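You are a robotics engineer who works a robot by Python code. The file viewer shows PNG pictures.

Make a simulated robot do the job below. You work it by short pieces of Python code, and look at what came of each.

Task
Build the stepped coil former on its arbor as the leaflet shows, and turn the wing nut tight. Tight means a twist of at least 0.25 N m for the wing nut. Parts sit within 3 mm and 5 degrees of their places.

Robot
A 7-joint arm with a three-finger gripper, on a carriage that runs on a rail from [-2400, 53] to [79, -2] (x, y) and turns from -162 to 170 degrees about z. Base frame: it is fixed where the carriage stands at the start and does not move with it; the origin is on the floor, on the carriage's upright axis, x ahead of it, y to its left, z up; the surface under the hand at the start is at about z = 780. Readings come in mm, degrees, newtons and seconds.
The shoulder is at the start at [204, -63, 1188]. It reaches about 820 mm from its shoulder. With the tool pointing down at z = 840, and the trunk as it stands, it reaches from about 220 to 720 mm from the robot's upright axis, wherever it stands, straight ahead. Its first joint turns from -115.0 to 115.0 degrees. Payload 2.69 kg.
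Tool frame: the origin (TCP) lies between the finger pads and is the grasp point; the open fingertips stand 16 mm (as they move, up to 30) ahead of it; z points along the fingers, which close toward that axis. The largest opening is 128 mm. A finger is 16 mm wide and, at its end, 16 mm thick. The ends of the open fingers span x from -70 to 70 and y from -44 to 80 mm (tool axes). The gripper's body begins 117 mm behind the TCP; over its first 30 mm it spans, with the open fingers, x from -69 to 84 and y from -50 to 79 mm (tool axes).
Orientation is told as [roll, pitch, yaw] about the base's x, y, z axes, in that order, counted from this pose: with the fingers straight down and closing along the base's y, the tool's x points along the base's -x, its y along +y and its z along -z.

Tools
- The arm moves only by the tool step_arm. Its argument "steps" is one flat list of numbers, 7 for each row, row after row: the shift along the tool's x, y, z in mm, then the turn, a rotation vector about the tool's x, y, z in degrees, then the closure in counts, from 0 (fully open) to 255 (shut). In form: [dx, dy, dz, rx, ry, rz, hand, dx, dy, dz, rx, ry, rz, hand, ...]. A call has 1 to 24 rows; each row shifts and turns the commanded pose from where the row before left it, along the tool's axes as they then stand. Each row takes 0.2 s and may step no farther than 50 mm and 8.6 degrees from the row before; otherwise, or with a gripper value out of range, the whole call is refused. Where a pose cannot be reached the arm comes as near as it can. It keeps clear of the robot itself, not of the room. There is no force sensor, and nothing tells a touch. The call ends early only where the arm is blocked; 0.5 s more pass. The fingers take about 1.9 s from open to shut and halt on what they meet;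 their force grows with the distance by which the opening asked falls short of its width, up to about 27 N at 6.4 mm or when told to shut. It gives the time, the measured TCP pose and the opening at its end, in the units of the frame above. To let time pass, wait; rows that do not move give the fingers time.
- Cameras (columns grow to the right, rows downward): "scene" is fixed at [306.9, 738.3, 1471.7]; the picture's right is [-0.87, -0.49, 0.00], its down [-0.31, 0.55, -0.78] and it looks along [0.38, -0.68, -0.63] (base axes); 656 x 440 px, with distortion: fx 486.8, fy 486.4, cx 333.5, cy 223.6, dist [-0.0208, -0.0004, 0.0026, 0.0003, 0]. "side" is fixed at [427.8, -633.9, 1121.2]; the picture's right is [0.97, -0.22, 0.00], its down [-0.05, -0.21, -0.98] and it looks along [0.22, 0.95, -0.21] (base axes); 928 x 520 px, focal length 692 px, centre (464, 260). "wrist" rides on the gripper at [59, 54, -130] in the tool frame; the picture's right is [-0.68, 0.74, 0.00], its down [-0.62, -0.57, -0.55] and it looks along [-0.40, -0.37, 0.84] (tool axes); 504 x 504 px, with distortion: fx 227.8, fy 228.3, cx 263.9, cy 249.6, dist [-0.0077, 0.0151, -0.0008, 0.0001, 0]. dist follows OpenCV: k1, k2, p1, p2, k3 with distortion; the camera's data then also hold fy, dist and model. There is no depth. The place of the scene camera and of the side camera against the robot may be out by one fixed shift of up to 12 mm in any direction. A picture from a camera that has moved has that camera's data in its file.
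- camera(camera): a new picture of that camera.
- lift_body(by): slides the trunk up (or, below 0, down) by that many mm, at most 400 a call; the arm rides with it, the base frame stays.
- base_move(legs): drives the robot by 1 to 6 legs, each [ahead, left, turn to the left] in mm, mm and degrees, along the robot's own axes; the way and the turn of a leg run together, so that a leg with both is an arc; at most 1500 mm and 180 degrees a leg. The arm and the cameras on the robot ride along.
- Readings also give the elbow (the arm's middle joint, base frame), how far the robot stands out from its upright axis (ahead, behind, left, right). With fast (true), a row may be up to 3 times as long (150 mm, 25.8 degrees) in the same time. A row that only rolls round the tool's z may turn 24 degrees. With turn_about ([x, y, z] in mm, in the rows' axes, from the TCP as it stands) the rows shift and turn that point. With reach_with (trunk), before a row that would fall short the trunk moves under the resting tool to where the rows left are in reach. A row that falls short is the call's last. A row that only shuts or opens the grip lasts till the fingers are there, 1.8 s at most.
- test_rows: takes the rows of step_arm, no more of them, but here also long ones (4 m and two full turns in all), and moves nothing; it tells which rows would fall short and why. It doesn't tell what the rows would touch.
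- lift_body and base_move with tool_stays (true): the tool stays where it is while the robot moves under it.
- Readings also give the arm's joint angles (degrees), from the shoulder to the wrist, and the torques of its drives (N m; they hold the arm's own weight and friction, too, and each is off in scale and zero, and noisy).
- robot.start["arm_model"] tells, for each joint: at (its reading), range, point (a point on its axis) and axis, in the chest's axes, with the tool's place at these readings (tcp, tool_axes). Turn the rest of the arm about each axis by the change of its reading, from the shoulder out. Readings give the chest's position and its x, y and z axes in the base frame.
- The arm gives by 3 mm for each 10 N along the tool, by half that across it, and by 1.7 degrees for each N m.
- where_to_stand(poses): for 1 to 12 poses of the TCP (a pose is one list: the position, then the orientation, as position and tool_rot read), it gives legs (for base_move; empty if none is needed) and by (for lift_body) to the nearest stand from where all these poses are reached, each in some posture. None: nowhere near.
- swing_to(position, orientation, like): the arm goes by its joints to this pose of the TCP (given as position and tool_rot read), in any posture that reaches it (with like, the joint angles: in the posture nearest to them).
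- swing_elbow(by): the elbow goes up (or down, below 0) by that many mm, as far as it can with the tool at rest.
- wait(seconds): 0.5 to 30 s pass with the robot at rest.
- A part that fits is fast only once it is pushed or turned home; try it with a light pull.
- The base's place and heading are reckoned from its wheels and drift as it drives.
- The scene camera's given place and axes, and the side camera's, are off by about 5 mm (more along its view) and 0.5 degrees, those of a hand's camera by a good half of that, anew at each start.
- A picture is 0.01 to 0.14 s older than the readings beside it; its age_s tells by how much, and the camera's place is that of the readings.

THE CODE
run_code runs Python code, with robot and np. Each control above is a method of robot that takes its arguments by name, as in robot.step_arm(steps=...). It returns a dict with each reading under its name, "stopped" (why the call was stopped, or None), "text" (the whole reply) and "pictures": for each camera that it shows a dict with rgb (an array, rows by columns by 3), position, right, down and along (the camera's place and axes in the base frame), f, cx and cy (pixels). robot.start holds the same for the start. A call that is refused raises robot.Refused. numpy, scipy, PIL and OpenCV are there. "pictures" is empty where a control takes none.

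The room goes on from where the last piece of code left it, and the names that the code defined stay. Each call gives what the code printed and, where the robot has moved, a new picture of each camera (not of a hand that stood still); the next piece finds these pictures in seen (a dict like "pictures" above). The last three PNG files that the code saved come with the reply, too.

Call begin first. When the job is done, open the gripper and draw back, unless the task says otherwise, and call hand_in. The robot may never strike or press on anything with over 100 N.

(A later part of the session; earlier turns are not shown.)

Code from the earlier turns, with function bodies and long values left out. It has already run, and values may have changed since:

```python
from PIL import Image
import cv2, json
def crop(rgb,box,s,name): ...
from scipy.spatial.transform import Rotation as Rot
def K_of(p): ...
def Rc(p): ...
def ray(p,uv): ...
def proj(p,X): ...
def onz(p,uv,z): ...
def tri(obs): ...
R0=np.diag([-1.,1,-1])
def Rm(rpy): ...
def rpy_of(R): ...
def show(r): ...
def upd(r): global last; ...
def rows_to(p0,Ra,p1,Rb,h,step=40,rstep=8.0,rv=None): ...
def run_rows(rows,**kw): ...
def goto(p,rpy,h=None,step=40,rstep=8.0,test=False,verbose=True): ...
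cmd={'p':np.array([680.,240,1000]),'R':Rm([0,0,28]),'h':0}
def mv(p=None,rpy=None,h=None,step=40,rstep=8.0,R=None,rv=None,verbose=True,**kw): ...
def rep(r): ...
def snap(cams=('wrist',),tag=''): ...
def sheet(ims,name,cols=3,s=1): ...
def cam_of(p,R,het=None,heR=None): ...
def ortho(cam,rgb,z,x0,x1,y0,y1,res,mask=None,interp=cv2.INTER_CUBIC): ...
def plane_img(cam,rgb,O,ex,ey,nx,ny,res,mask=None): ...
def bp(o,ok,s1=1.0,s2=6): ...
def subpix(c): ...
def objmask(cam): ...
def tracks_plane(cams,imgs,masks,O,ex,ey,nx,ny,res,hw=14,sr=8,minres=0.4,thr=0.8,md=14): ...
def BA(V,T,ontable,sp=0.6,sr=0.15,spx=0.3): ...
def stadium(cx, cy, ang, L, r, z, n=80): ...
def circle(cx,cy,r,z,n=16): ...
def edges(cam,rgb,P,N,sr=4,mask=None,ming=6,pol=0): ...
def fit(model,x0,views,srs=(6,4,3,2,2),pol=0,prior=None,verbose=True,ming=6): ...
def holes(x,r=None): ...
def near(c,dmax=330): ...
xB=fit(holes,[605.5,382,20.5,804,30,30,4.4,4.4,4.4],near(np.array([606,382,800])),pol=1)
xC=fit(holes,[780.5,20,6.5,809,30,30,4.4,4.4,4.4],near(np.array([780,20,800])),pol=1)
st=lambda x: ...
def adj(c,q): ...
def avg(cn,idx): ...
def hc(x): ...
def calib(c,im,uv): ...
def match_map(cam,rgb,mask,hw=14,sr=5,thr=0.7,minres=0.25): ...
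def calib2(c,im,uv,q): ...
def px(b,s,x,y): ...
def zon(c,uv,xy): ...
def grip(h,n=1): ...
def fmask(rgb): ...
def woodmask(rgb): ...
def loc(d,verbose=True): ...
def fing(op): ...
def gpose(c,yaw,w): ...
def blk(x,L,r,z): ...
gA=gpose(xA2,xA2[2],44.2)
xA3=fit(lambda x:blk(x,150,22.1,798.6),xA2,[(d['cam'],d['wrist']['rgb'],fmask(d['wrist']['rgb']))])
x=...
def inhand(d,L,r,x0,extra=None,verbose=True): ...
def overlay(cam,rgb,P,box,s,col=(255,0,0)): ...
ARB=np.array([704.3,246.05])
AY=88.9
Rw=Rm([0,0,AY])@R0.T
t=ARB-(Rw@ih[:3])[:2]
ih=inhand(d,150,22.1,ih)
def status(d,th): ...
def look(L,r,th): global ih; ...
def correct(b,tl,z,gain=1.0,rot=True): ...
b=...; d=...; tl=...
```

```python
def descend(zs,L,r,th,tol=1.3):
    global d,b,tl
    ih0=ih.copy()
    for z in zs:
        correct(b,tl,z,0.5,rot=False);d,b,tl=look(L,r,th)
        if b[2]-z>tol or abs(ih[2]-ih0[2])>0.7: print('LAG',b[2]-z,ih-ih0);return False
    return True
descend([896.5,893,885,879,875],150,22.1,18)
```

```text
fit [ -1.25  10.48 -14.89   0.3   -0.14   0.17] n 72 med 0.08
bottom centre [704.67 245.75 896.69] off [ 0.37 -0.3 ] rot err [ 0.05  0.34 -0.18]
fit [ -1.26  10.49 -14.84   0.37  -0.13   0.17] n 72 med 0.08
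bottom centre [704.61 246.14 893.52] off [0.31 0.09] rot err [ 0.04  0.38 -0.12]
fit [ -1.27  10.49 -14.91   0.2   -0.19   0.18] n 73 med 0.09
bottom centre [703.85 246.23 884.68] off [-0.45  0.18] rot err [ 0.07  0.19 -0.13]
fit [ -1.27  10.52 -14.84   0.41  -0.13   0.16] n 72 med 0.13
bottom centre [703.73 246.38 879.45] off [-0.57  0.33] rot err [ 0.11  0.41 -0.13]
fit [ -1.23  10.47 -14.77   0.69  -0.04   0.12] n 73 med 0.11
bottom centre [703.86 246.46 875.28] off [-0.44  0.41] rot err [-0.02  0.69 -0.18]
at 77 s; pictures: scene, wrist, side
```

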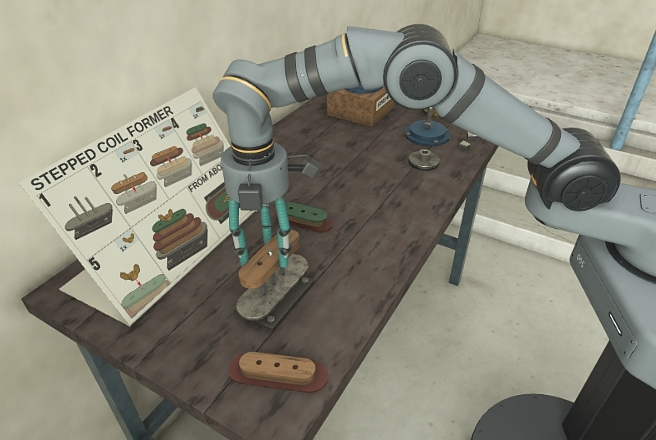

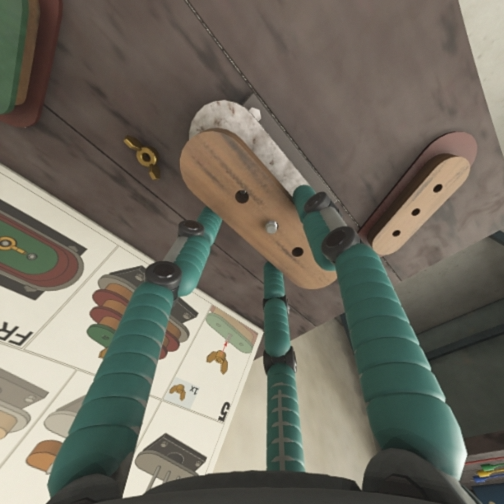

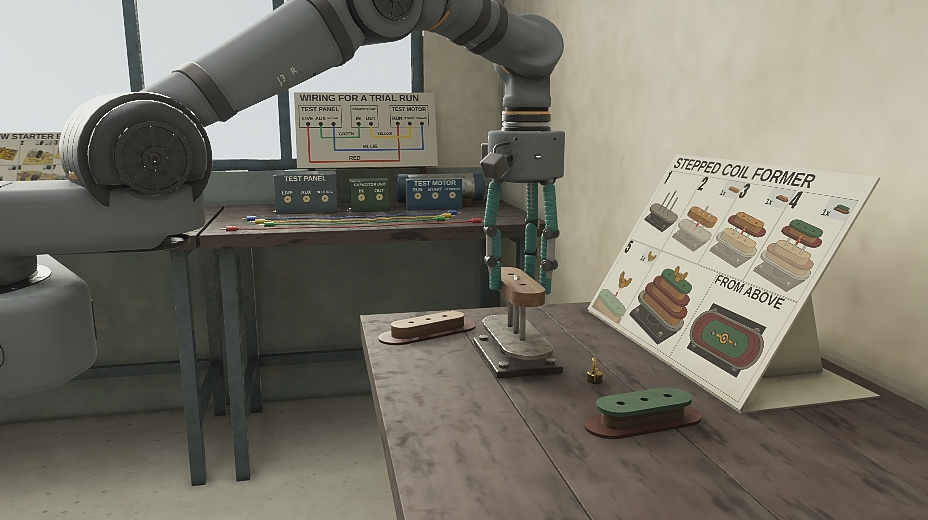

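```python
def descend2(zs,th,tol=1.5):
    global d,b,tl
    for z in zs:
        correct(b,tl,z,0.4,rot=False)
        d=loc(snap(('wrist','side')),verbose=False)
        Rw=d['Rt']@R0.T;d['bc']=d['pt']+Rw@ih[:3];d['bR']=Rw@Rot.from_rotvec(ih[3:],degrees=True).as_matrix();b,tl=status(d,th)
        if b[2]-z>tol: print('LAG',b[2]-z);return False
    return True
descend2([865,850,835,822,817],18)
Image.fromarray(overlay(cam_of(np.zeros(3),R0),d['wrist']['rgb'],blk([ih[0],ih[1],ih[5]],150,22.1,ih[2])[0],(160,110,360,310),4)).save('a.png')
crop(d['side']['rgb'],(460,265,580,385),6,'b.png')
```

```text
bottom centre [704.57 245.28 864.23] off [ 0.27 -0.77] rot err [-0.03  0.7  -0.2 ]
bottom centre [704.37 246.32 850.16] off [0.07 0.27] rot err [-0.06  0.68 -0.2 ]
bottom centre [704.48 246.54 834.9 ] off [0.18 0.49] rot err [-0.04  0.67 -0.13]
bottom centre [703.92 246.51 822.97] off [-0.38  0.46] rot err [-0.12  0.68 -0.23]
bottom centre [704.62 246.56 817.06] off [0.32 0.51] rot err [-0.17  0.76 -0.17]
at 83 s; pictures: scene, wrist, side, a.png, b.png
```

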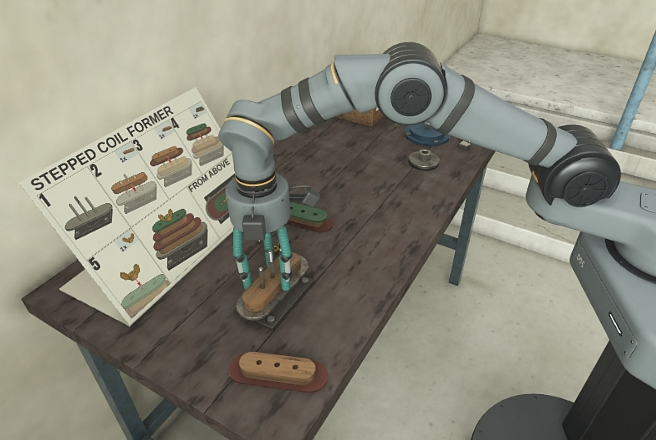

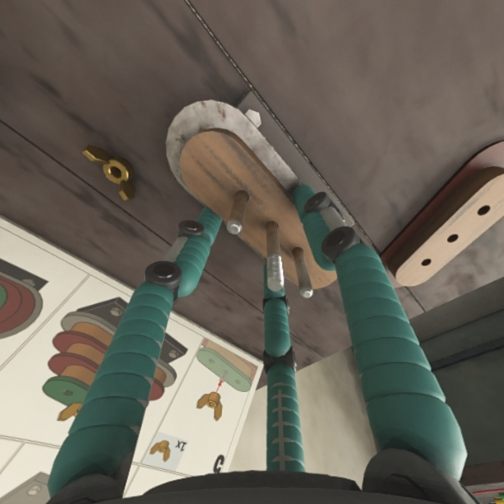

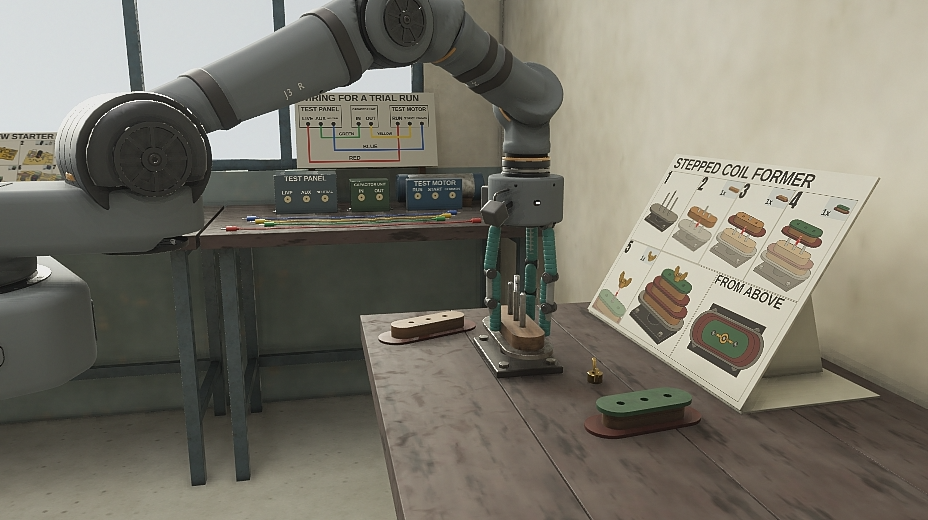

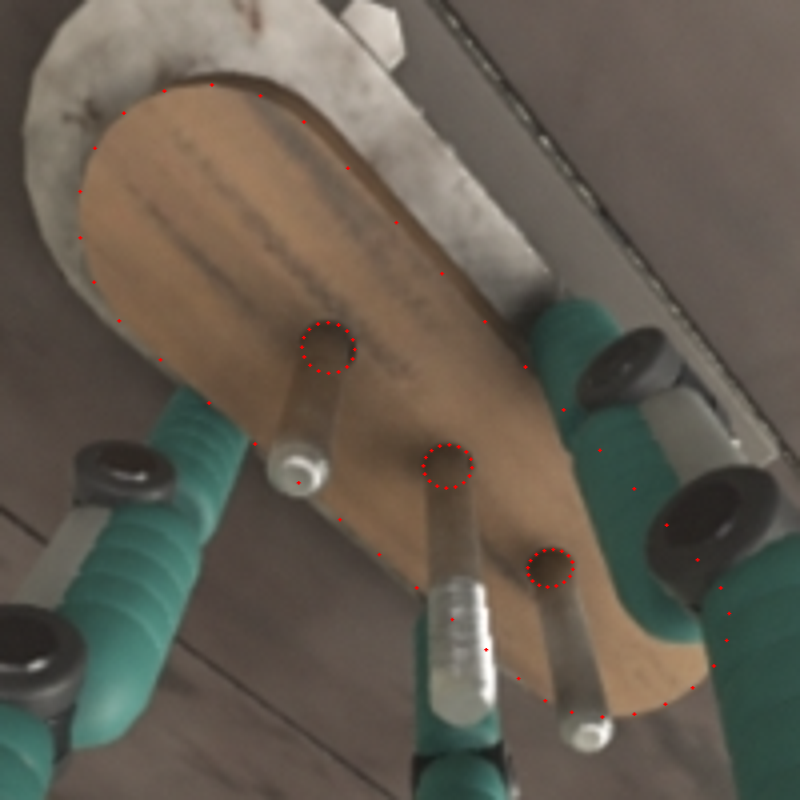

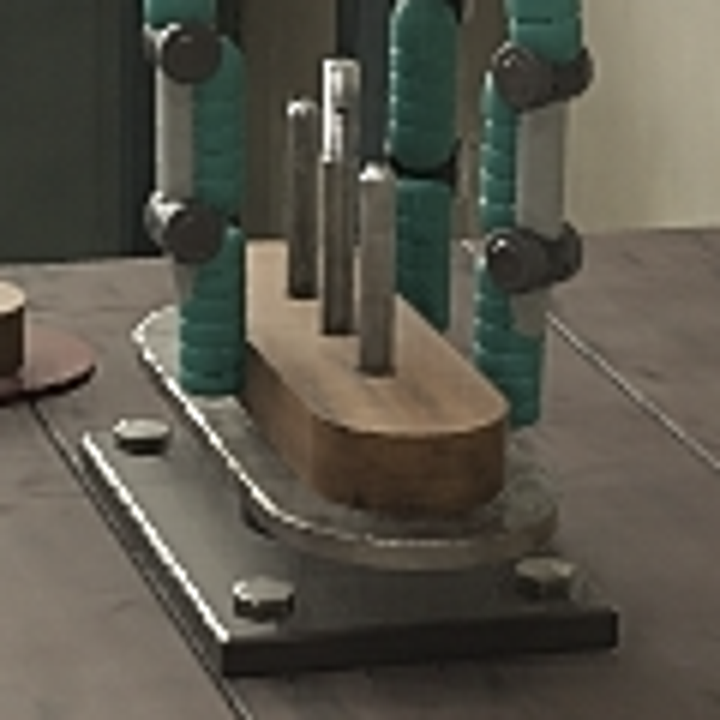

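```python
mv(cmd['p']+[0,0,-0.5],verbose=False);grip(70)
mv([cmd['p'][0],cmd['p'][1],960],step=20)
d=loc(snap());print(fit(st,[704.3,246,88.9,150,22.1,834.6],[(d['cam'],d['wrist']['rgb'],fmask(d['wrist']['rgb']))],srs=(3,2),prior=np.array([.5,.5,1,.05,.05,3])))
gB=gpose(xB,xB[2],38.3)
mv([gB[0],gB[1],960],[0,0,xB[2]],step=25,rstep=7)
mv([gB[0],gB[1],865],step=20);d=loc(snap())
x=fit(lambda x:blk(x,125.1,19.15,802.8),xB[:3],[(d['cam'],d['wrist']['rgb'],fmask(d['wrist']['rgb']))])
```

```text
cmd [714.56 245.91 960.  ] [ 0.    0.   88.75] err [ 2.64 -0.31 -0.1 ] [-0.1  -0.1  -0.15] chest [75.8, -2.3, 1079.0] op 92.1 q [20.6, -17.5, 49.2, 49.3, -30.0, 97.8, -93.5] t 85.8
loc n 139 dev [ 2.14  1.4  -0.28 -0.02 -0.1  -0.14] sd [0.13 0.11 0.06] res 0.11170775044884351
fit [703.88 246.4   88.69 150.    22.86 834.99] n 80 med 0.1
[703.88 246.4   88.69 150.    22.86 834.99]
cmd [608.66 373.93 960.  ] [ 0.    0.   20.66] err [ 1.84 -0.33  1.9 ] [-0.37 -0.14 -0.36] chest [75.2, -1.7, 1077.4] op 92.1 q [12.1, -27.1, 41.5, 64.1, -26.5, 88.8, -3.4] t 88.3
cmd [608.66 373.93 865.  ] [ 0.    0.   20.66] err [0.74 0.17 0.8 ] [-0.19 -0.07 -0.16] chest [75.3, -1.9, 1077.4] op 92.1 q [16.1, -32.2, 48.5, 74.0, -18.8, 67.5, 5.2] t 89.7
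loc n 87 dev [ 0.38 -0.11  0.18 -0.2  -0.09 -0.13] sd [0.06 0.06 0.07] res 0.09334902060652439
fit [605.46 382.6   20.58] n 88 med 0.08
at 90 s; pictures: scene, wrist, side
```

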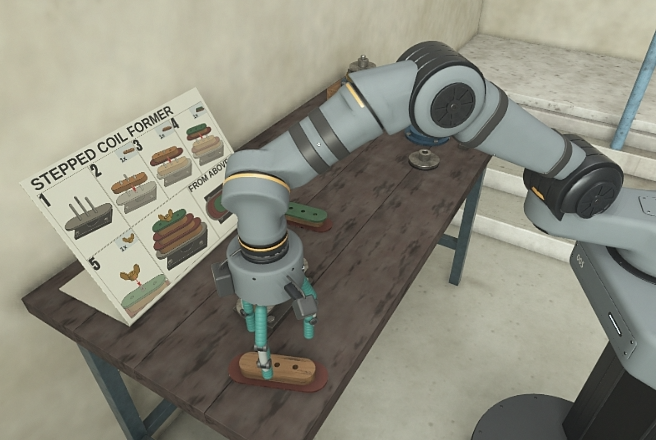

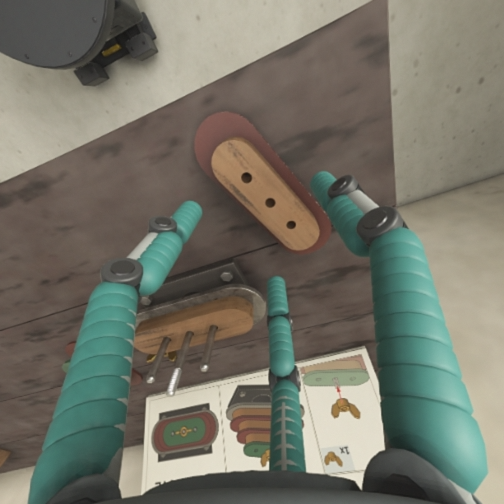

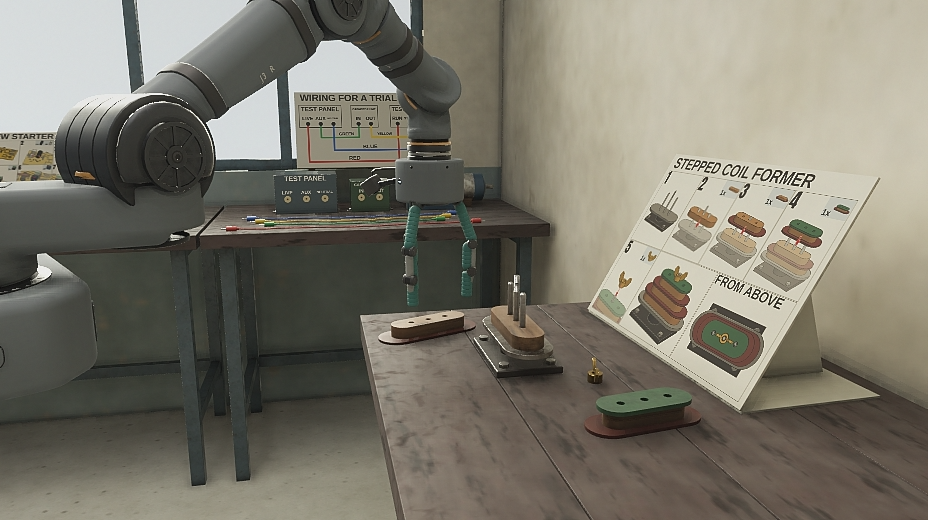

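```python
def one(d): return [(d['cam'],d['wrist']['rgb'],fmask(d['wrist']['rgb']))]
mv([gB[0],gB[1],817.3],step=10);d=loc(snap())
x=fit(lambda x:blk(x,125.1,19.15,802.8),xB[:3],one(d))
if np.abs(x-xB[:3]).max()<1:
    grip(130);r=grip(255);rep(r)
    d=loc(snap());ih=inhand(d,125.1,19.15,np.array([0,9.2,-14.5,0,0,0]));print(d['bc'])
    mv([gB[0],gB[1],850],step=10)
    d=loc(snap());ih=inhand(d,125.1,19.15,ih)
```

```text
cmd [608.66 373.93 817.3 ] [ 0.    0.   20.66] err [0.54 0.57 1.4 ] [-0.28 -0.11 -0.16] chest [75.5, -1.6, 1077.4] op 92.1 q [16.5, -32.9, 54.0, 75.1, -16.3, 59.6, 7.9] t 91.0
loc n 69 dev [ 0.37  1.88  0.1  -0.28 -0.05 -0.03] sd [0.05 0.07 0.09] res 0.16921338085208504
fit [605.43 382.67  20.64] n 86 med 0.11
cmd [608.66 373.93 817.3 ] [ 0.    0.   20.66] err [0.44 0.37 1.9 ] [-0.04  0.09  0.04] chest [75.3, -1.7, 1077.4] op 55.8 q [16.7, -33.0, 53.9, 75.2, -15.8, 59.5, 7.6] t 92.8
loc n 72 dev [ 0.38  1.9   0.72  0.11  0.08 -0.06] sd [0.05 0.07 0.09] res 0.14495874851390056
fit [ -1.03   9.39 -15.35   0.27  -0.07   0.06] n 67 med 0.11
[604.75 384.28 802.7 ]
cmd [608.66 373.93 850.  ] [ 0.    0.   20.66] err [0.54 1.07 0.8 ] [-0.16  0.15  0.04] chest [75.5, -1.6, 1077.4] op 55.8 q [15.9, -32.0, 50.1, 74.6, -17.6, 64.9, 5.7] t 94.1
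loc n 91 dev [ 0.3   1.83  0.61  0.05  0.07 -0.04] sd [0.05 0.06 0.08] res 0.11031957336172127
fit [ -1.03   9.38 -15.33   0.45  -0.07   0.04] n 67 med 0.12
at 94 s; pictures: scene, wrist, side
```

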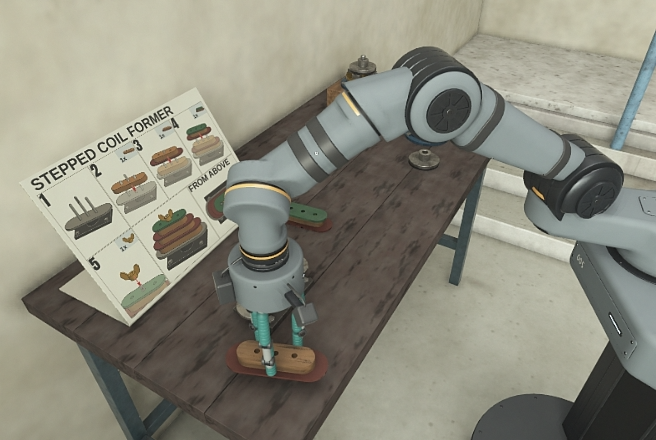

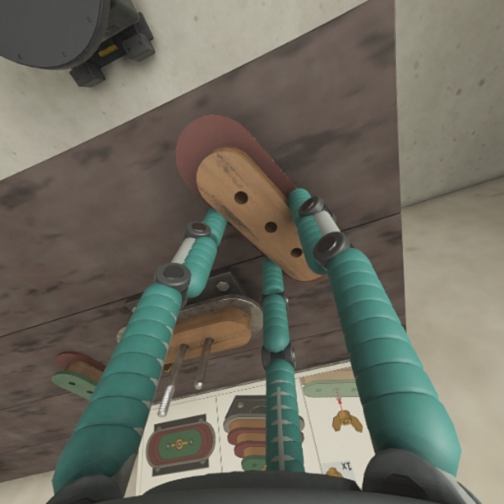

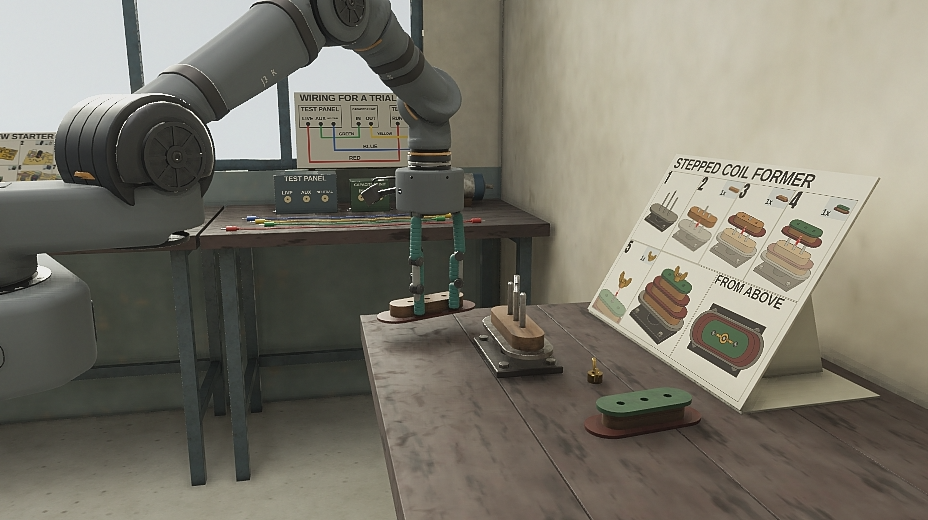

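```python
mv([gB[0],gB[1],970],step=25)
Rw=Rm([0,0,AY])@R0.T;t=ARB-(Rw@ih[:3])[:2]
mv([t[0],t[1],970],[0,0,AY],step=25,rstep=6)
mv([t[0],t[1],945],step=8)
PB=(125.1,19.15,22.1)
d,b,tl=look(*PB)
correct(b,tl,902.5,0.7);d,b,tl=look(*PB)
for i in range(5):
    correct(b,tl,900.7,0.7);d,b,tl=look(*PB)
    if np.linalg.norm(b[:2]-ARB)<0.3: break
```

```text
cmd [608.66 373.93 970.  ] [ 0.    0.   20.66] err [ 1.44 -0.53  1.1 ] [-0.13  0.06  0.04] chest [75.4, -1.5, 1077.4] op 55.8 q [10.4, -24.6, 40.5, 63.5, -26.8, 90.6, -5.4] t 95.5
cmd [713.7 246.9 970. ] [ 0.   0.  88.9] err [-1.3 -0.3  1.1] [-0.1  0.1 -0. ] chest [75.3, -1.7, 1077.4] op 55.8 q [18.9, -15.6, 48.4, 48.1, -31.3, 100.9, -95.5] t 98.4
cmd [713.7 246.9 945. ] [ 0.   0.  88.9] err [-0.5  0.2 -0.2] [-0.2  0.2 -0.2] chest [75.4, -1.7, 1077.4] op 55.8 q [20.5, -17.8, 49.1, 52.8, -28.2, 93.7, -91.7] t 99.6
fit [ -1.05   9.4  -15.3    0.58  -0.07   0.07] n 66 med 0.07
bottom centre [704.26 247.94 907.92] off [-0.04  1.89] rot err [-0.05  0.73 -0.02]
fit [ -1.06   9.4  -15.31   0.55  -0.14   0.11] n 66 med 0.06
bottom centre [704.51 247.2  903.19] off [0.21 1.15] rot err [0.01 0.73 0.03]
fit [ -1.06   9.4  -15.33   0.49  -0.13   0.09] n 66 med 0.08
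bottom centre [704.73 246.08 900.64] off [0.43 0.03] rot err [-0.04  0.59  0.09]
fit [ -1.06   9.4  -15.32   0.48  -0.11   0.09] n 66 med 0.07
bottom centre [704.46 246.17 900.85] off [0.16 0.12] rot err [-0.04  0.6   0.06]
at 101 s; pictures: scene, wrist, side
```

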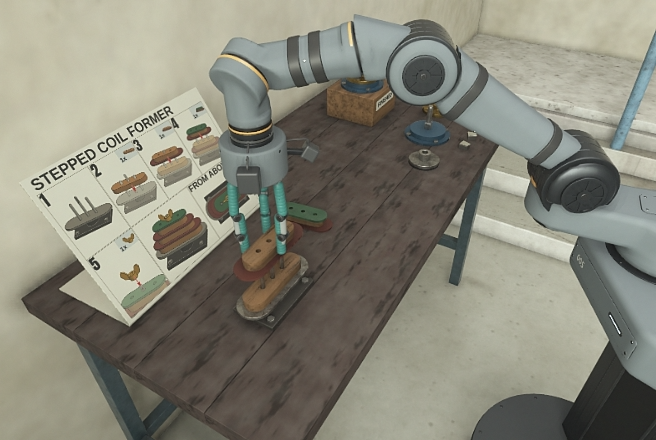

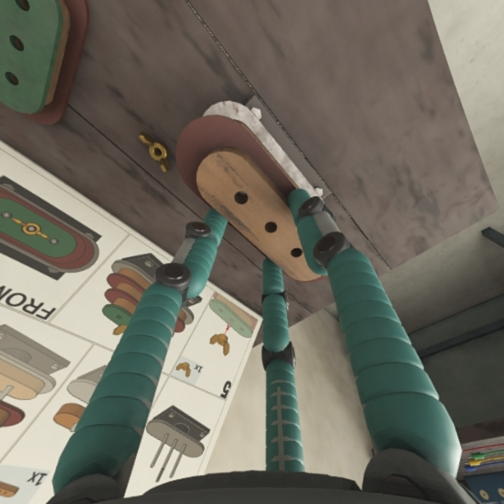

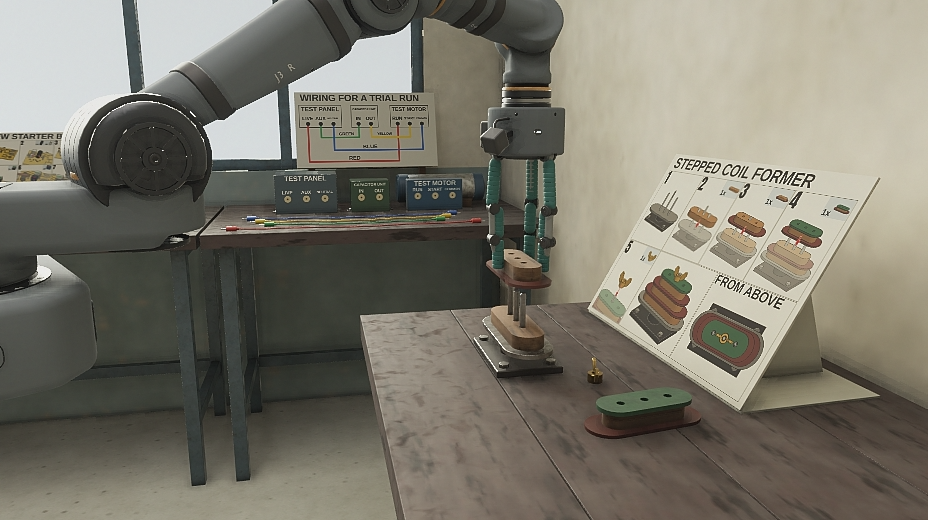

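```python
if descend([896.5,893,885,879,875],*PB):
    descend2([865,852,840,835],22.1)
Image.fromarray(overlay(cam_of(np.zeros(3),R0),d['wrist']['rgb'],blk([ih[0],ih[1],ih[5]],125.1,19.15,ih[2])[0],(160,110,360,310),4)).save('a.png')
crop(d['side']['rgb'],(460,265,580,385),6,'b.png')
```

```text
fit [ -1.06   9.41 -15.32   0.5   -0.12   0.09] n 66 med 0.07
bottom centre [703.84 245.72 895.14] off [-0.46 -0.33] rot err [-0.02  0.61  0.03]
fit [ -1.05   9.41 -15.33   0.39  -0.11   0.11] n 66 med 0.07
bottom centre [704.9  244.97 893.44] off [ 0.6  -1.08] rot err [-0.01  0.56  0.04]
fit [ -1.05   9.41 -15.31   0.46  -0.1    0.09] n 66 med 0.07
bottom centre [704.47 246.56 884.86] off [0.17 0.51] rot err [-0.08  0.57  0.03]
fit [ -1.06   9.42 -15.34   0.44  -0.16   0.13] n 66 med 0.09
bottom centre [704.36 245.27 879.07] off [ 0.06 -0.78] rot err [0.03 0.51 0.08]
fit [ -1.05   9.45 -15.2    0.71  -0.02   0.06] n 66 med 0.1
bottom centre [703.95 246.45 875.8 ] off [-0.35  0.4 ] rot err [-0.08  0.81 -0.01]
bottom centre [704.09 246.51 864.35] off [-0.21  0.46] rot err [-0.2   0.81  0.05]
bottom centre [704.45 246.51 852.6 ] off [0.15 0.46] rot err [-0.17  0.77 -0.01]
bottom centre [703.87 246.26 839.95] off [-0.43  0.21] rot err [-0.13  0.85  0.03]
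bottom centre [703.96 246.3  835.48] off [-0.34  0.25] rot err [-0.16  0.83  0.04]
at 110 s; pictures: scene, wrist, side, a.png, b.png
```

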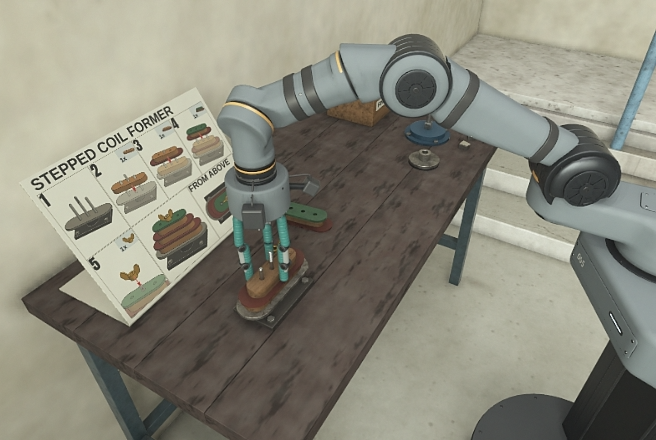

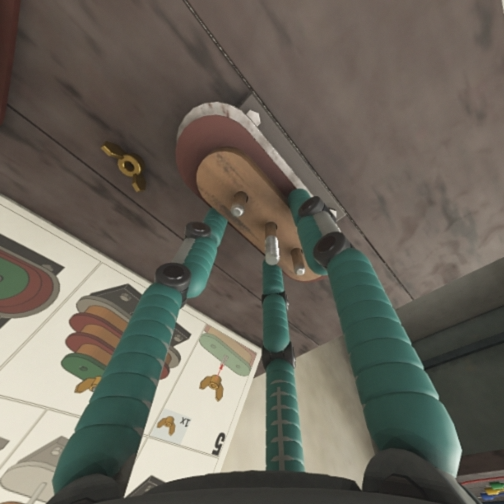

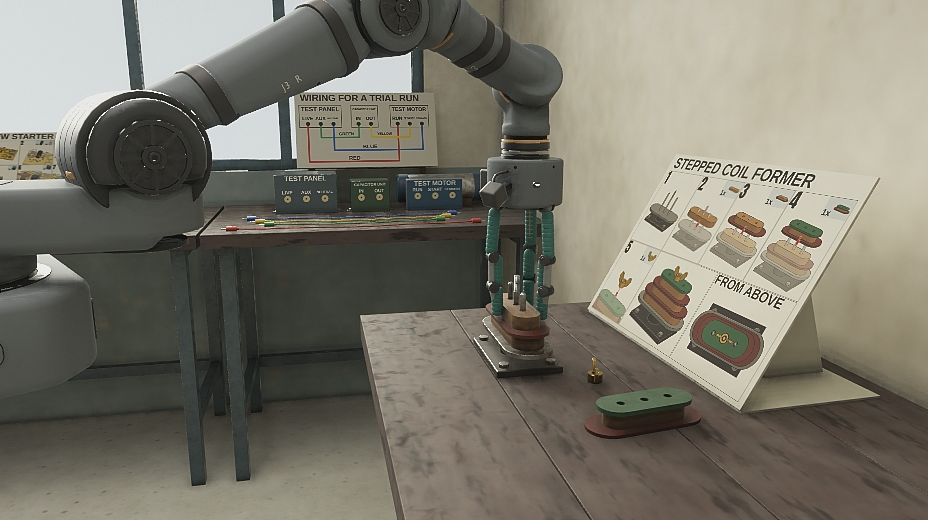

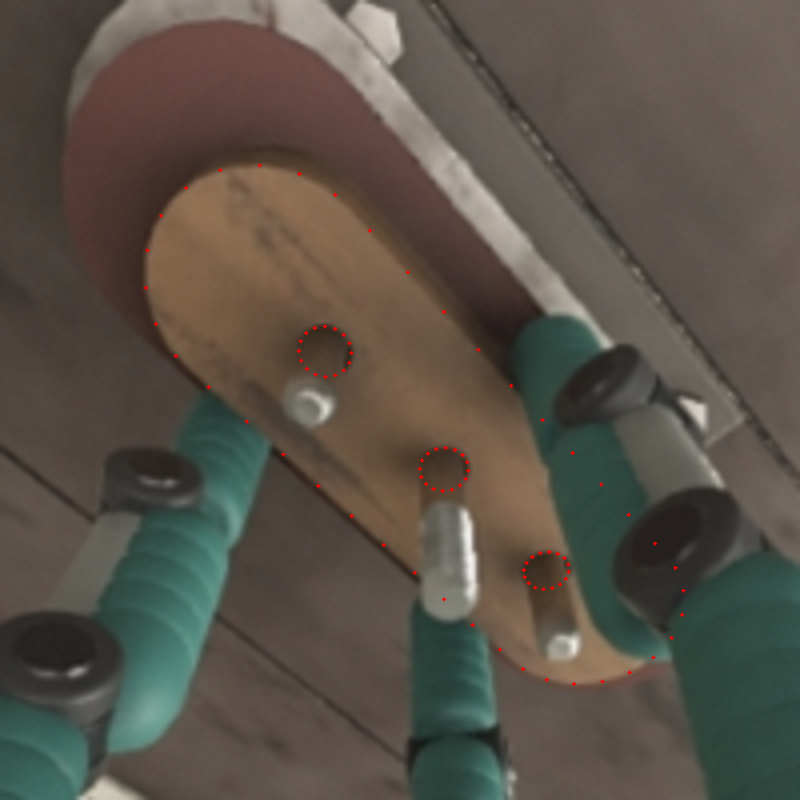

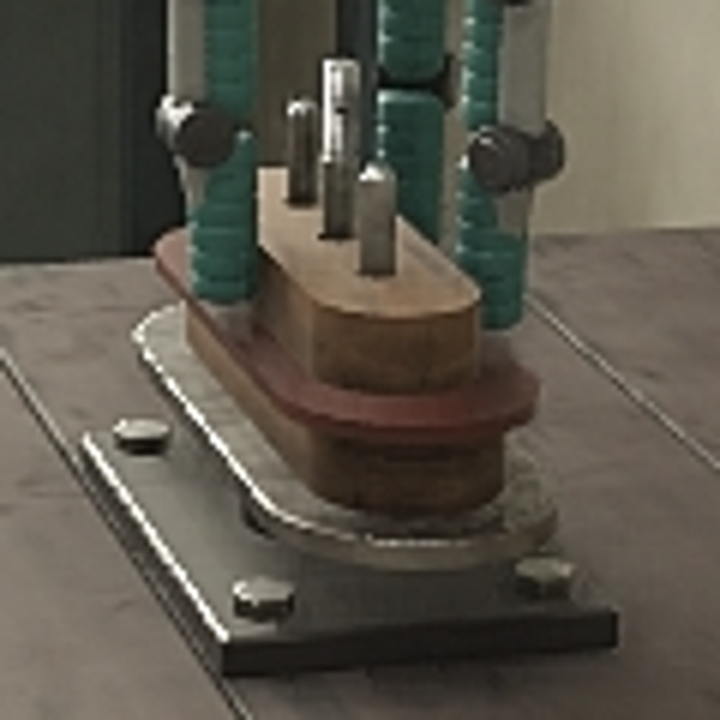

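```python
mv(cmd['p']+[0,0,-0.6],verbose=False);grip(57)
mv([cmd['p'][0],cmd['p'][1],960],step=20)
d=loc(snap());fit(st,[704.3,246,88.9,125.1,19.15,856.7],one(d),srs=(3,2),prior=np.array([.5,.5,1,.05,.05,3]))
gC=gpose(xC,xC[2],44.2)
mv([gC[0],gC[1],960],[0,0,xC[2]],step=25,rstep=7)
mv([gC[0],gC[1],868],step=20);d=loc(snap())
def gm(d):
    # finger mask without the green plate
    w=d['wrist']['rgb'].astype(float)
    t=((w[...,1]>w[...,0]+14)&(w[...,2]-w[...,0]>0.55*(w[...,1]-w[...,0]))).astype(np.uint8)
    t=cv2.morphologyEx(t,cv2.MORPH_OPEN,np.ones((3,3),np.uint8));t=cv2.morphologyEx(t,cv2.MORPH_CLOSE,np.ones((15,15),np.uint8))
    return cv2.dilate(t,np.ones((7,7),np.uint8))>0
x=fit(lambda x:blk(x,x[3],x[4],807.6),[*xC[:3],114,22.2],[(d['cam'],d['wrist']['rgb'],gm(d))],srs=(3,2,2))
Image.fromarray(overlay(d['cam'],d['wrist']['rgb'],blk(x,x[3],x[4],807.6)[0],(160,110,360,310),4)).save('a.png')
```

```text
cmd [713.35 244.9  960.  ] [ 0.    0.   88.83] err [0.55 0.7  1.5 ] [ 0.1  -0.    0.07] chest [75.2, -2.0, 1080.0] op 99.0 q [21.5, -18.7, 48.5, 50.5, -29.4, 97.2, -93.2] t 112.6
loc n 141 dev [-0.03  2.24  1.65  0.19  0.01  0.04] sd [0.13 0.11 0.06] res 0.1129953412232112
fit [703.65 246.15  88.82 125.1   19.21 856.96] n 86 med 0.06
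cmd [782.7    9.08 960.  ] [0.   0.   6.44] err [-0.1   0.32  1.3 ] [ 0.    0.   -0.04] chest [75.6, -1.6, 1076.7] op 99.0 q [29.5, -0.1, 61.2, 23.4, -39.4, 117.4, -47.3] t 115.6
cmd [782.7    9.08 868.  ] [0.   0.   6.44] err [1.6  0.52 1.3 ] [-0.01  0.1   0.06] chest [75.4, -1.4, 1076.7] op 99.0 q [26.5, 3.7, 60.1, 48.4, -24.5, 85.0, -33.5] t 117.0
loc n 83 dev [0.61 1.42 0.22 0.13 0.13 0.03] sd [0.07 0.06 0.06] res 0.08860172089362095
fit [781.62  19.25   6.4  113.96  22.47] n 88 med 0.16
at 117 s; pictures: scene, wrist, side, a.png
```

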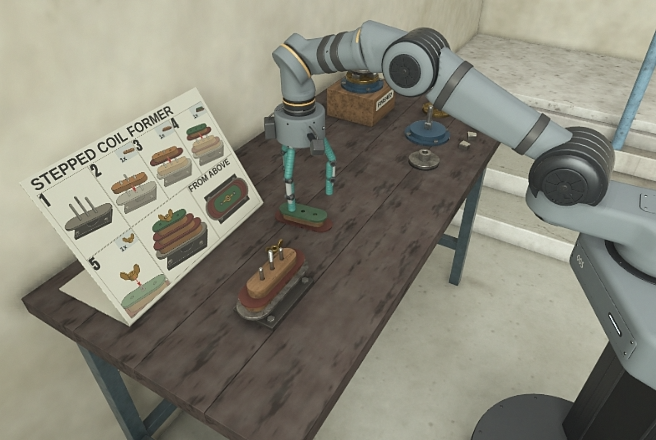

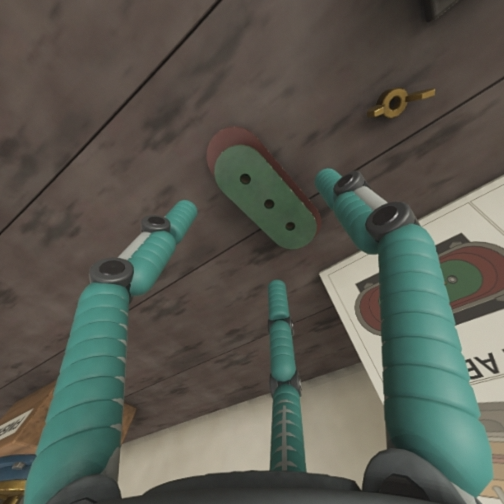

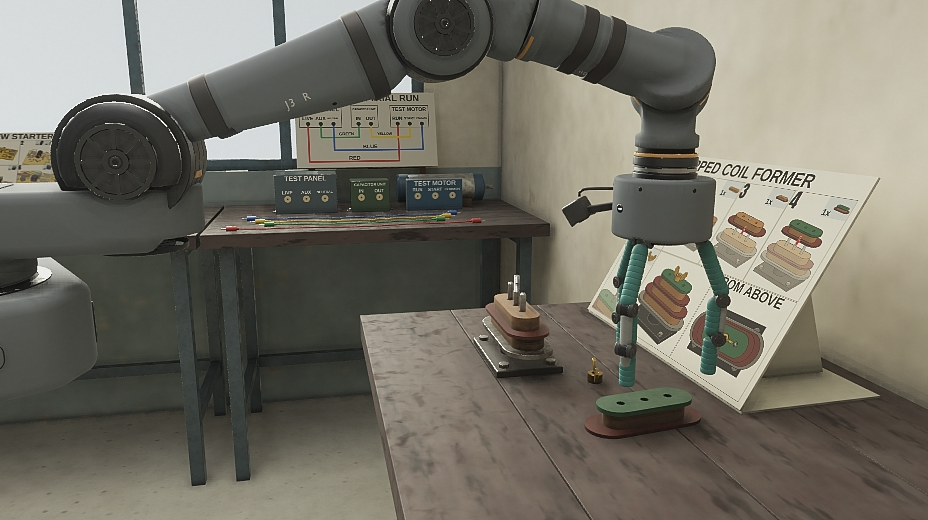

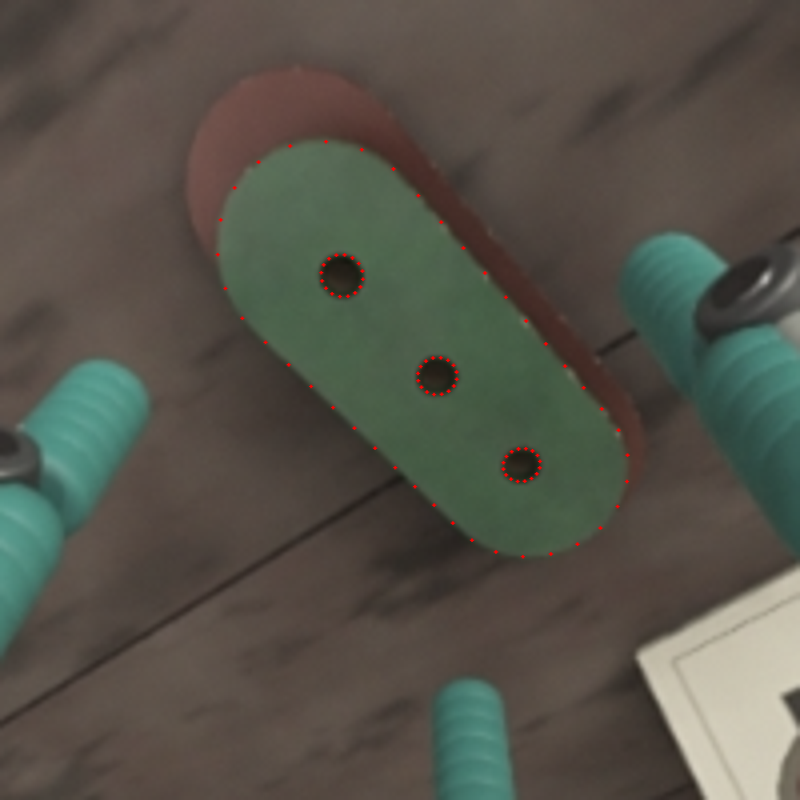

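```python
fmask0=fmask
def fmask(rgb):
    m=gm({'wrist':{'rgb':rgb}});m[462:]=True;return m
mv([gC[0]-0.6,gC[1]-1.2,821.5],step=10);d=loc(snap())
x=fit(lambda x:blk(x,114,22.2,807.6),xC[:3],one(d))
e=gpose(x,x[2],44.2)[:2]-d['pt'][:2];print(e)
if np.abs(x-xC[:3]).max()<1:
    if np.linalg.norm(e)>0.7: mv(cmd['p']+[e[0],e[1],0]);d=loc(snap())
    grip(115);r=grip(255);rep(r)
    d=loc(snap());ih=inhand(d,114,22.2,np.array([0,10.3,-14,0,0,0]));print(d['bc'])
    mv(cmd['p']+[0,0,30],step=10)
    d=loc(snap());ih=inhand(d,114,22.2,ih)
Image.fromarray(overlay(cam_of(np.zeros(3),R0),d['wrist']['rgb'],d['ihm'](ih)[0],(160,110,360,310),4)).save('a.png')
```

```text
cmd [782.1    7.88 821.5 ] [0.   0.   6.44] err [1.5  0.72 0.8 ] [-0.1  -0.01  0.06] chest [75.5, -1.5, 1076.7] op 99.0 q [25.7, 4.9, 63.7, 52.1, -21.2, 75.7, -30.5] t 118.5
loc n 62 dev [0.89 1.31 0.63 0.09 0.05 0.02] sd [0.04 0.05 0.05] res 0.08691406584742367
fit [781.61  19.14   6.4 ] n 88 med 0.12
[-0.25 -0.02]
cmd [782.1    7.88 821.5 ] [0.   0.   6.44] err [1.5  0.52 1.  ] [-0.1  -0.01  0.06] chest [75.5, -1.4, 1076.7] op 63.1 q [25.7, 4.9, 63.7, 52.2, -21.2, 75.7, -30.5] t 120.3
loc n 74 dev [0.89 1.07 0.87 0.11 0.03 0.04] sd [0.04 0.04 0.04] res 0.0945787419211257
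fit [ -0.52  10.67 -14.44  -0.17   0.22  -0.19] n 73 med 0.13
[781.26  19.52 807.94]
cmd [782.1    7.88 851.5 ] [0.   0.   6.44] err [ 0.7  -0.38  1.7 ] [-0.1  -0.01  0.06] chest [75.7, -1.5, 1076.7] op 63.1 q [26.1, 4.3, 61.0, 50.8, -23.1, 80.8, -32.1] t 121.4
loc n 87 dev [ 0.8   1.56 -0.16  0.08  0.04  0.09] sd [0.06 0.05 0.05] res 0.08083784151371558
fit [ -0.65  10.79 -14.14   0.04   0.37  -0.29] n 72 med 0.15
at 121 s; pictures: scene, wrist, side, a.png
```

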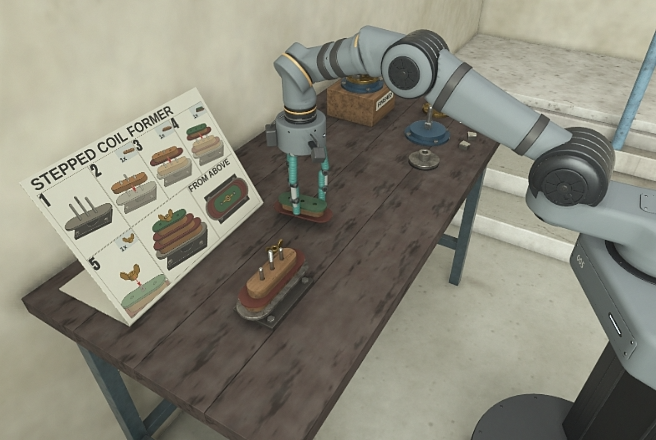

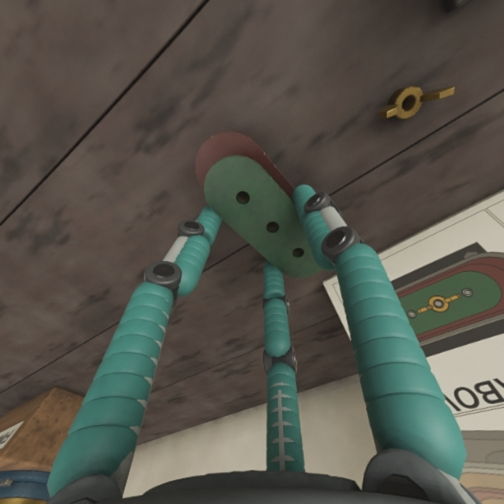

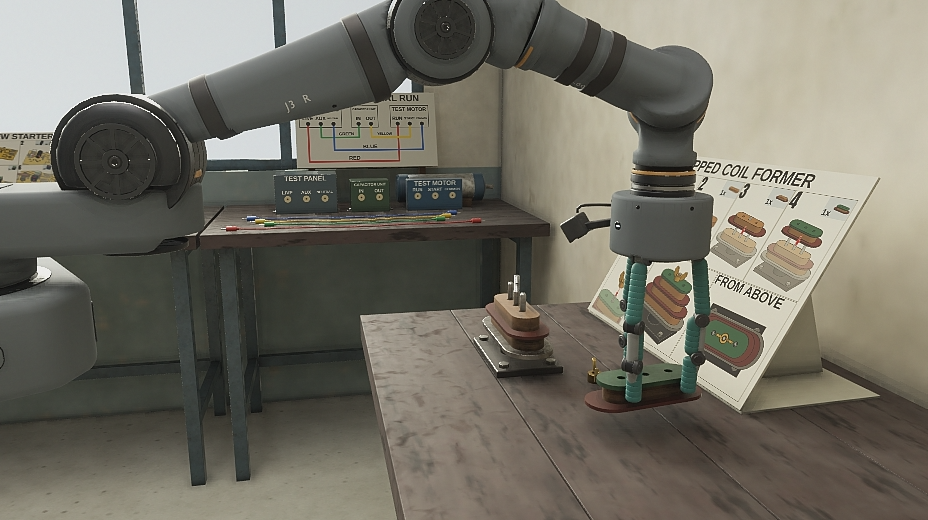

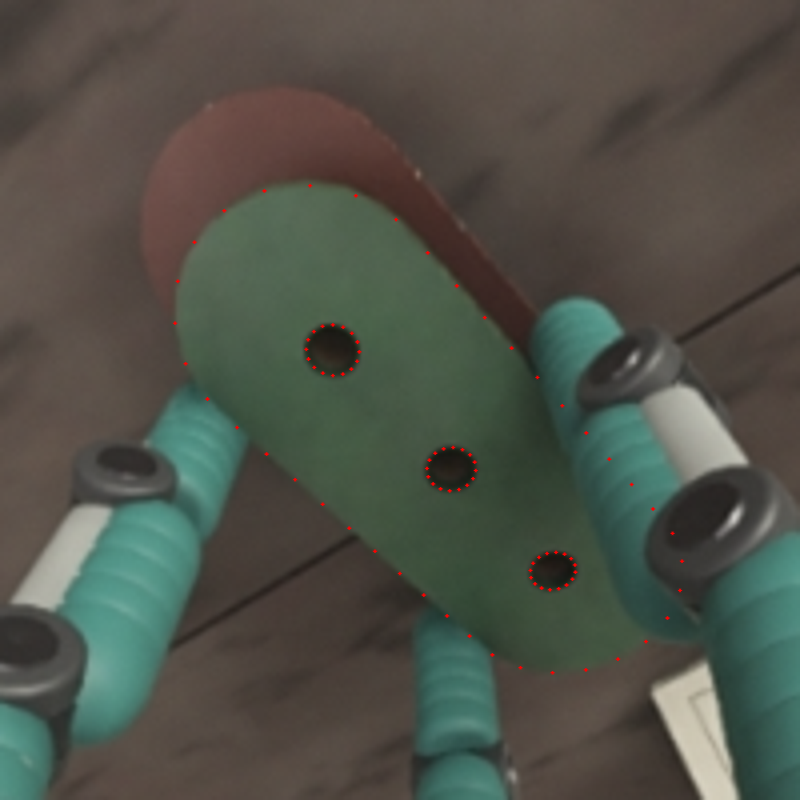

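```python
mv([cmd['p'][0],cmd['p'][1],900],step=20)
mv([740,40,972],step=20)
Rw=Rm([0,0,AY])@R0.T;t=ARB-(Rw@ih[:3])[:2]
mv([t[0],t[1]-1,972],[0,0,AY],step=25,rstep=6)
mv([t[0],t[1]-1,949],step=8)
PC=(114,22.1,27.05)
d,b,tl=look(*PC)
correct(b,tl,902.5,0.7);d,b,tl=look(*PC)
for i in range(5):
    correct(b,tl,900.7,0.7);d,b,tl=look(*PC)
    if np.linalg.norm(b[:2]-ARB)<0.3: break
Image.fromarray(overlay(cam_of(np.zeros(3),R0),d['wrist']['rgb'],d['ihm'](ih)[0],(160,110,360,310),4)).save('a.png')
```

```text
cmd [782.1    7.88 900.  ] [0.   0.   6.44] err [ 1.3   2.42 -0.8 ] [-0.11  0.09  0.06] chest [75.7, -1.4, 1076.7] op 63.1 q [27.2, 2.8, 58.4, 44.6, -27.4, 92.1, -36.0] t 122.6
cmd [740.  40. 972.] [0.   0.   6.44] err [1.5 1.  0.3] [-0.1  -0.01  0.06] chest [75.6, -1.5, 1076.7] op 63.1 q [24.4, 2.9, 42.6, 59.1, -28.0, 93.6, -34.0] t 124.0
cmd [715.1  245.49 972.  ] [ 0.   0.  88.9] err [ 0.7   0.71 -0.4 ] [-0.  -0.1 -0.1] chest [75.6, -1.6, 1076.7] op 63.1 q [16.2, -11.7, 48.0, 48.4, -31.1, 100.7, -96.6] t 127.4
cmd [715.1  245.49 949.  ] [ 0.   0.  88.9] err [1.8  0.31 1.6 ] [ 0.   0.1 -0.1] chest [75.7, -1.4, 1076.7] op 63.1 q [17.2, -13.1, 48.4, 52.9, -28.2, 94.2, -93.3] t 128.4
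fit [ -0.45  10.53 -14.72   0.13  -0.05   0.07] n 73 med 0.1
bottom centre [705.66 247.72 908.16] off [1.36 1.67] rot err [0.14 0.18 0.01]
fit [ -0.42  10.51 -14.78  -0.42  -0.06   0.04] n 73 med 0.08
bottom centre [705.01 246.42 901.49] off [0.71 0.37] rot err [ 0.11 -0.44  0.03]
fit [ -0.43  10.46 -14.82  -0.3   -0.13   0.09] n 72 med 0.12
bottom centre [705.11 246.44 901.39] off [0.81 0.39] rot err [ 0.24 -0.33  0.07]
fit [ -0.42  10.47 -14.83  -0.08  -0.16   0.07] n 73 med 0.11
bottom centre [704.25 246.28 900.64] off [-0.05  0.23] rot err [ 0.33 -0.12  0.  ]
at 130 s; pictures: scene, wrist, side, a.png
```

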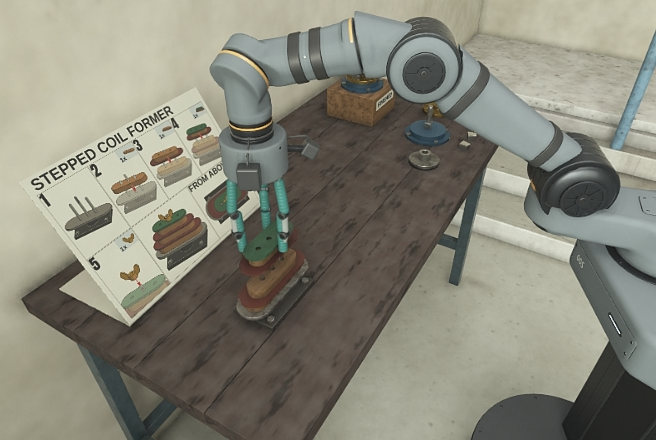

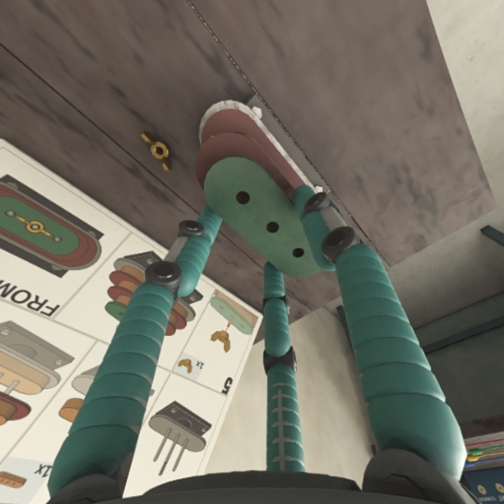

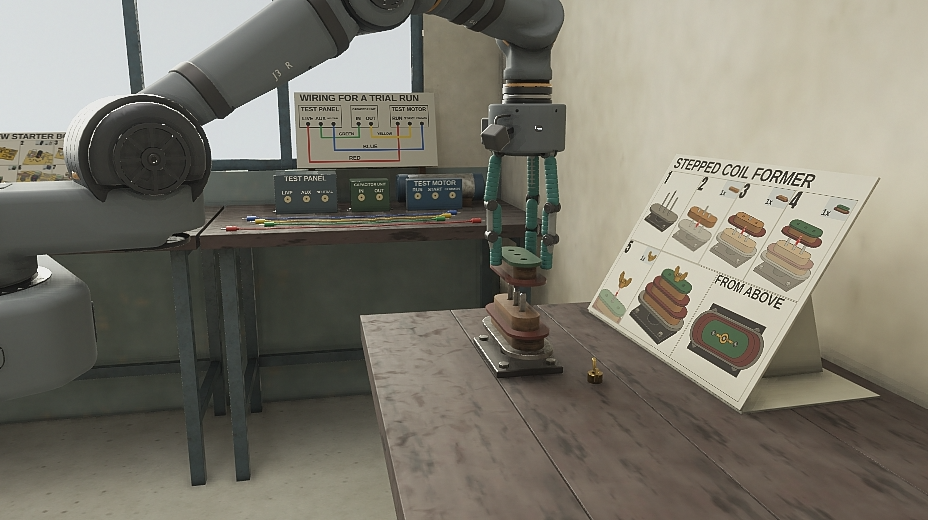

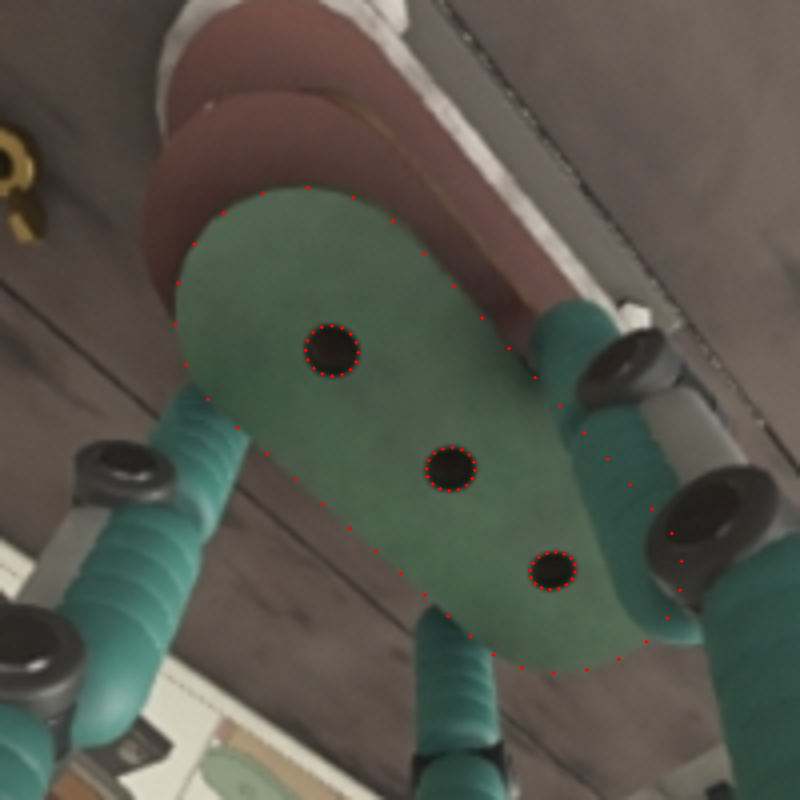

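```python
if descend([896.5,893,885,879,875],*PC):
    descend2([866,860,857],27.05)
Image.fromarray(overlay(cam_of(np.zeros(3),R0),d['wrist']['rgb'],blk([ih[0],ih[1],ih[5]],114,22.1,ih[2])[0],(160,110,360,310),4)).save('a.png')
crop(d['side']['rgb'],(460,265,580,385),6,'b.png')
```

```text
fit [ -0.44  10.51 -14.73  -0.04   0.04  -0.02] n 72 med 0.08
bottom centre [704.01 245.78 896.05] off [-0.29 -0.27] rot err [ 0.06 -0.05 -0.08]
fit [ -0.43  10.48 -14.78  -0.03   0.01   0.  ] n 72 med 0.09
bottom centre [703.61 246.63 893.94] off [-0.69  0.58] rot err [ 0.11 -0.04 -0.03]
fit [ -0.47  10.56 -14.56   0.02   0.29  -0.08] n 73 med 0.09
bottom centre [703.82 245.22 885.24] off [-0.48 -0.83] rot err [-0.18 -0.02 -0.13]
fit [ -0.43  10.49 -14.79  -0.25  -0.05   0.07] n 72 med 0.1
bottom centre [704.69 245.81 878.26] off [ 0.39 -0.24] rot err [ 0.16 -0.29  0.03]
fit [ -0.45  10.55 -14.71  -0.28   0.04   0.02] n 73 med 0.1
bottom centre [704.95 246.07 875.17] off [0.65 0.02] rot err [ 0.07 -0.28  0.  ]
bottom centre [704.62 246.14 866.2 ] off [0.32 0.09] rot err [ 0.03 -0.3   0.01]
bottom centre [704.08 245.59 859.67] off [-0.22 -0.46] rot err [ 0.05 -0.38 -0.02]
bottom centre [703.7  246.43 857.  ] off [-0.6   0.38] rot err [ 0.01 -0.32  0.  ]
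at 137 s; pictures: scene, wrist, side, a.png, b.png
```

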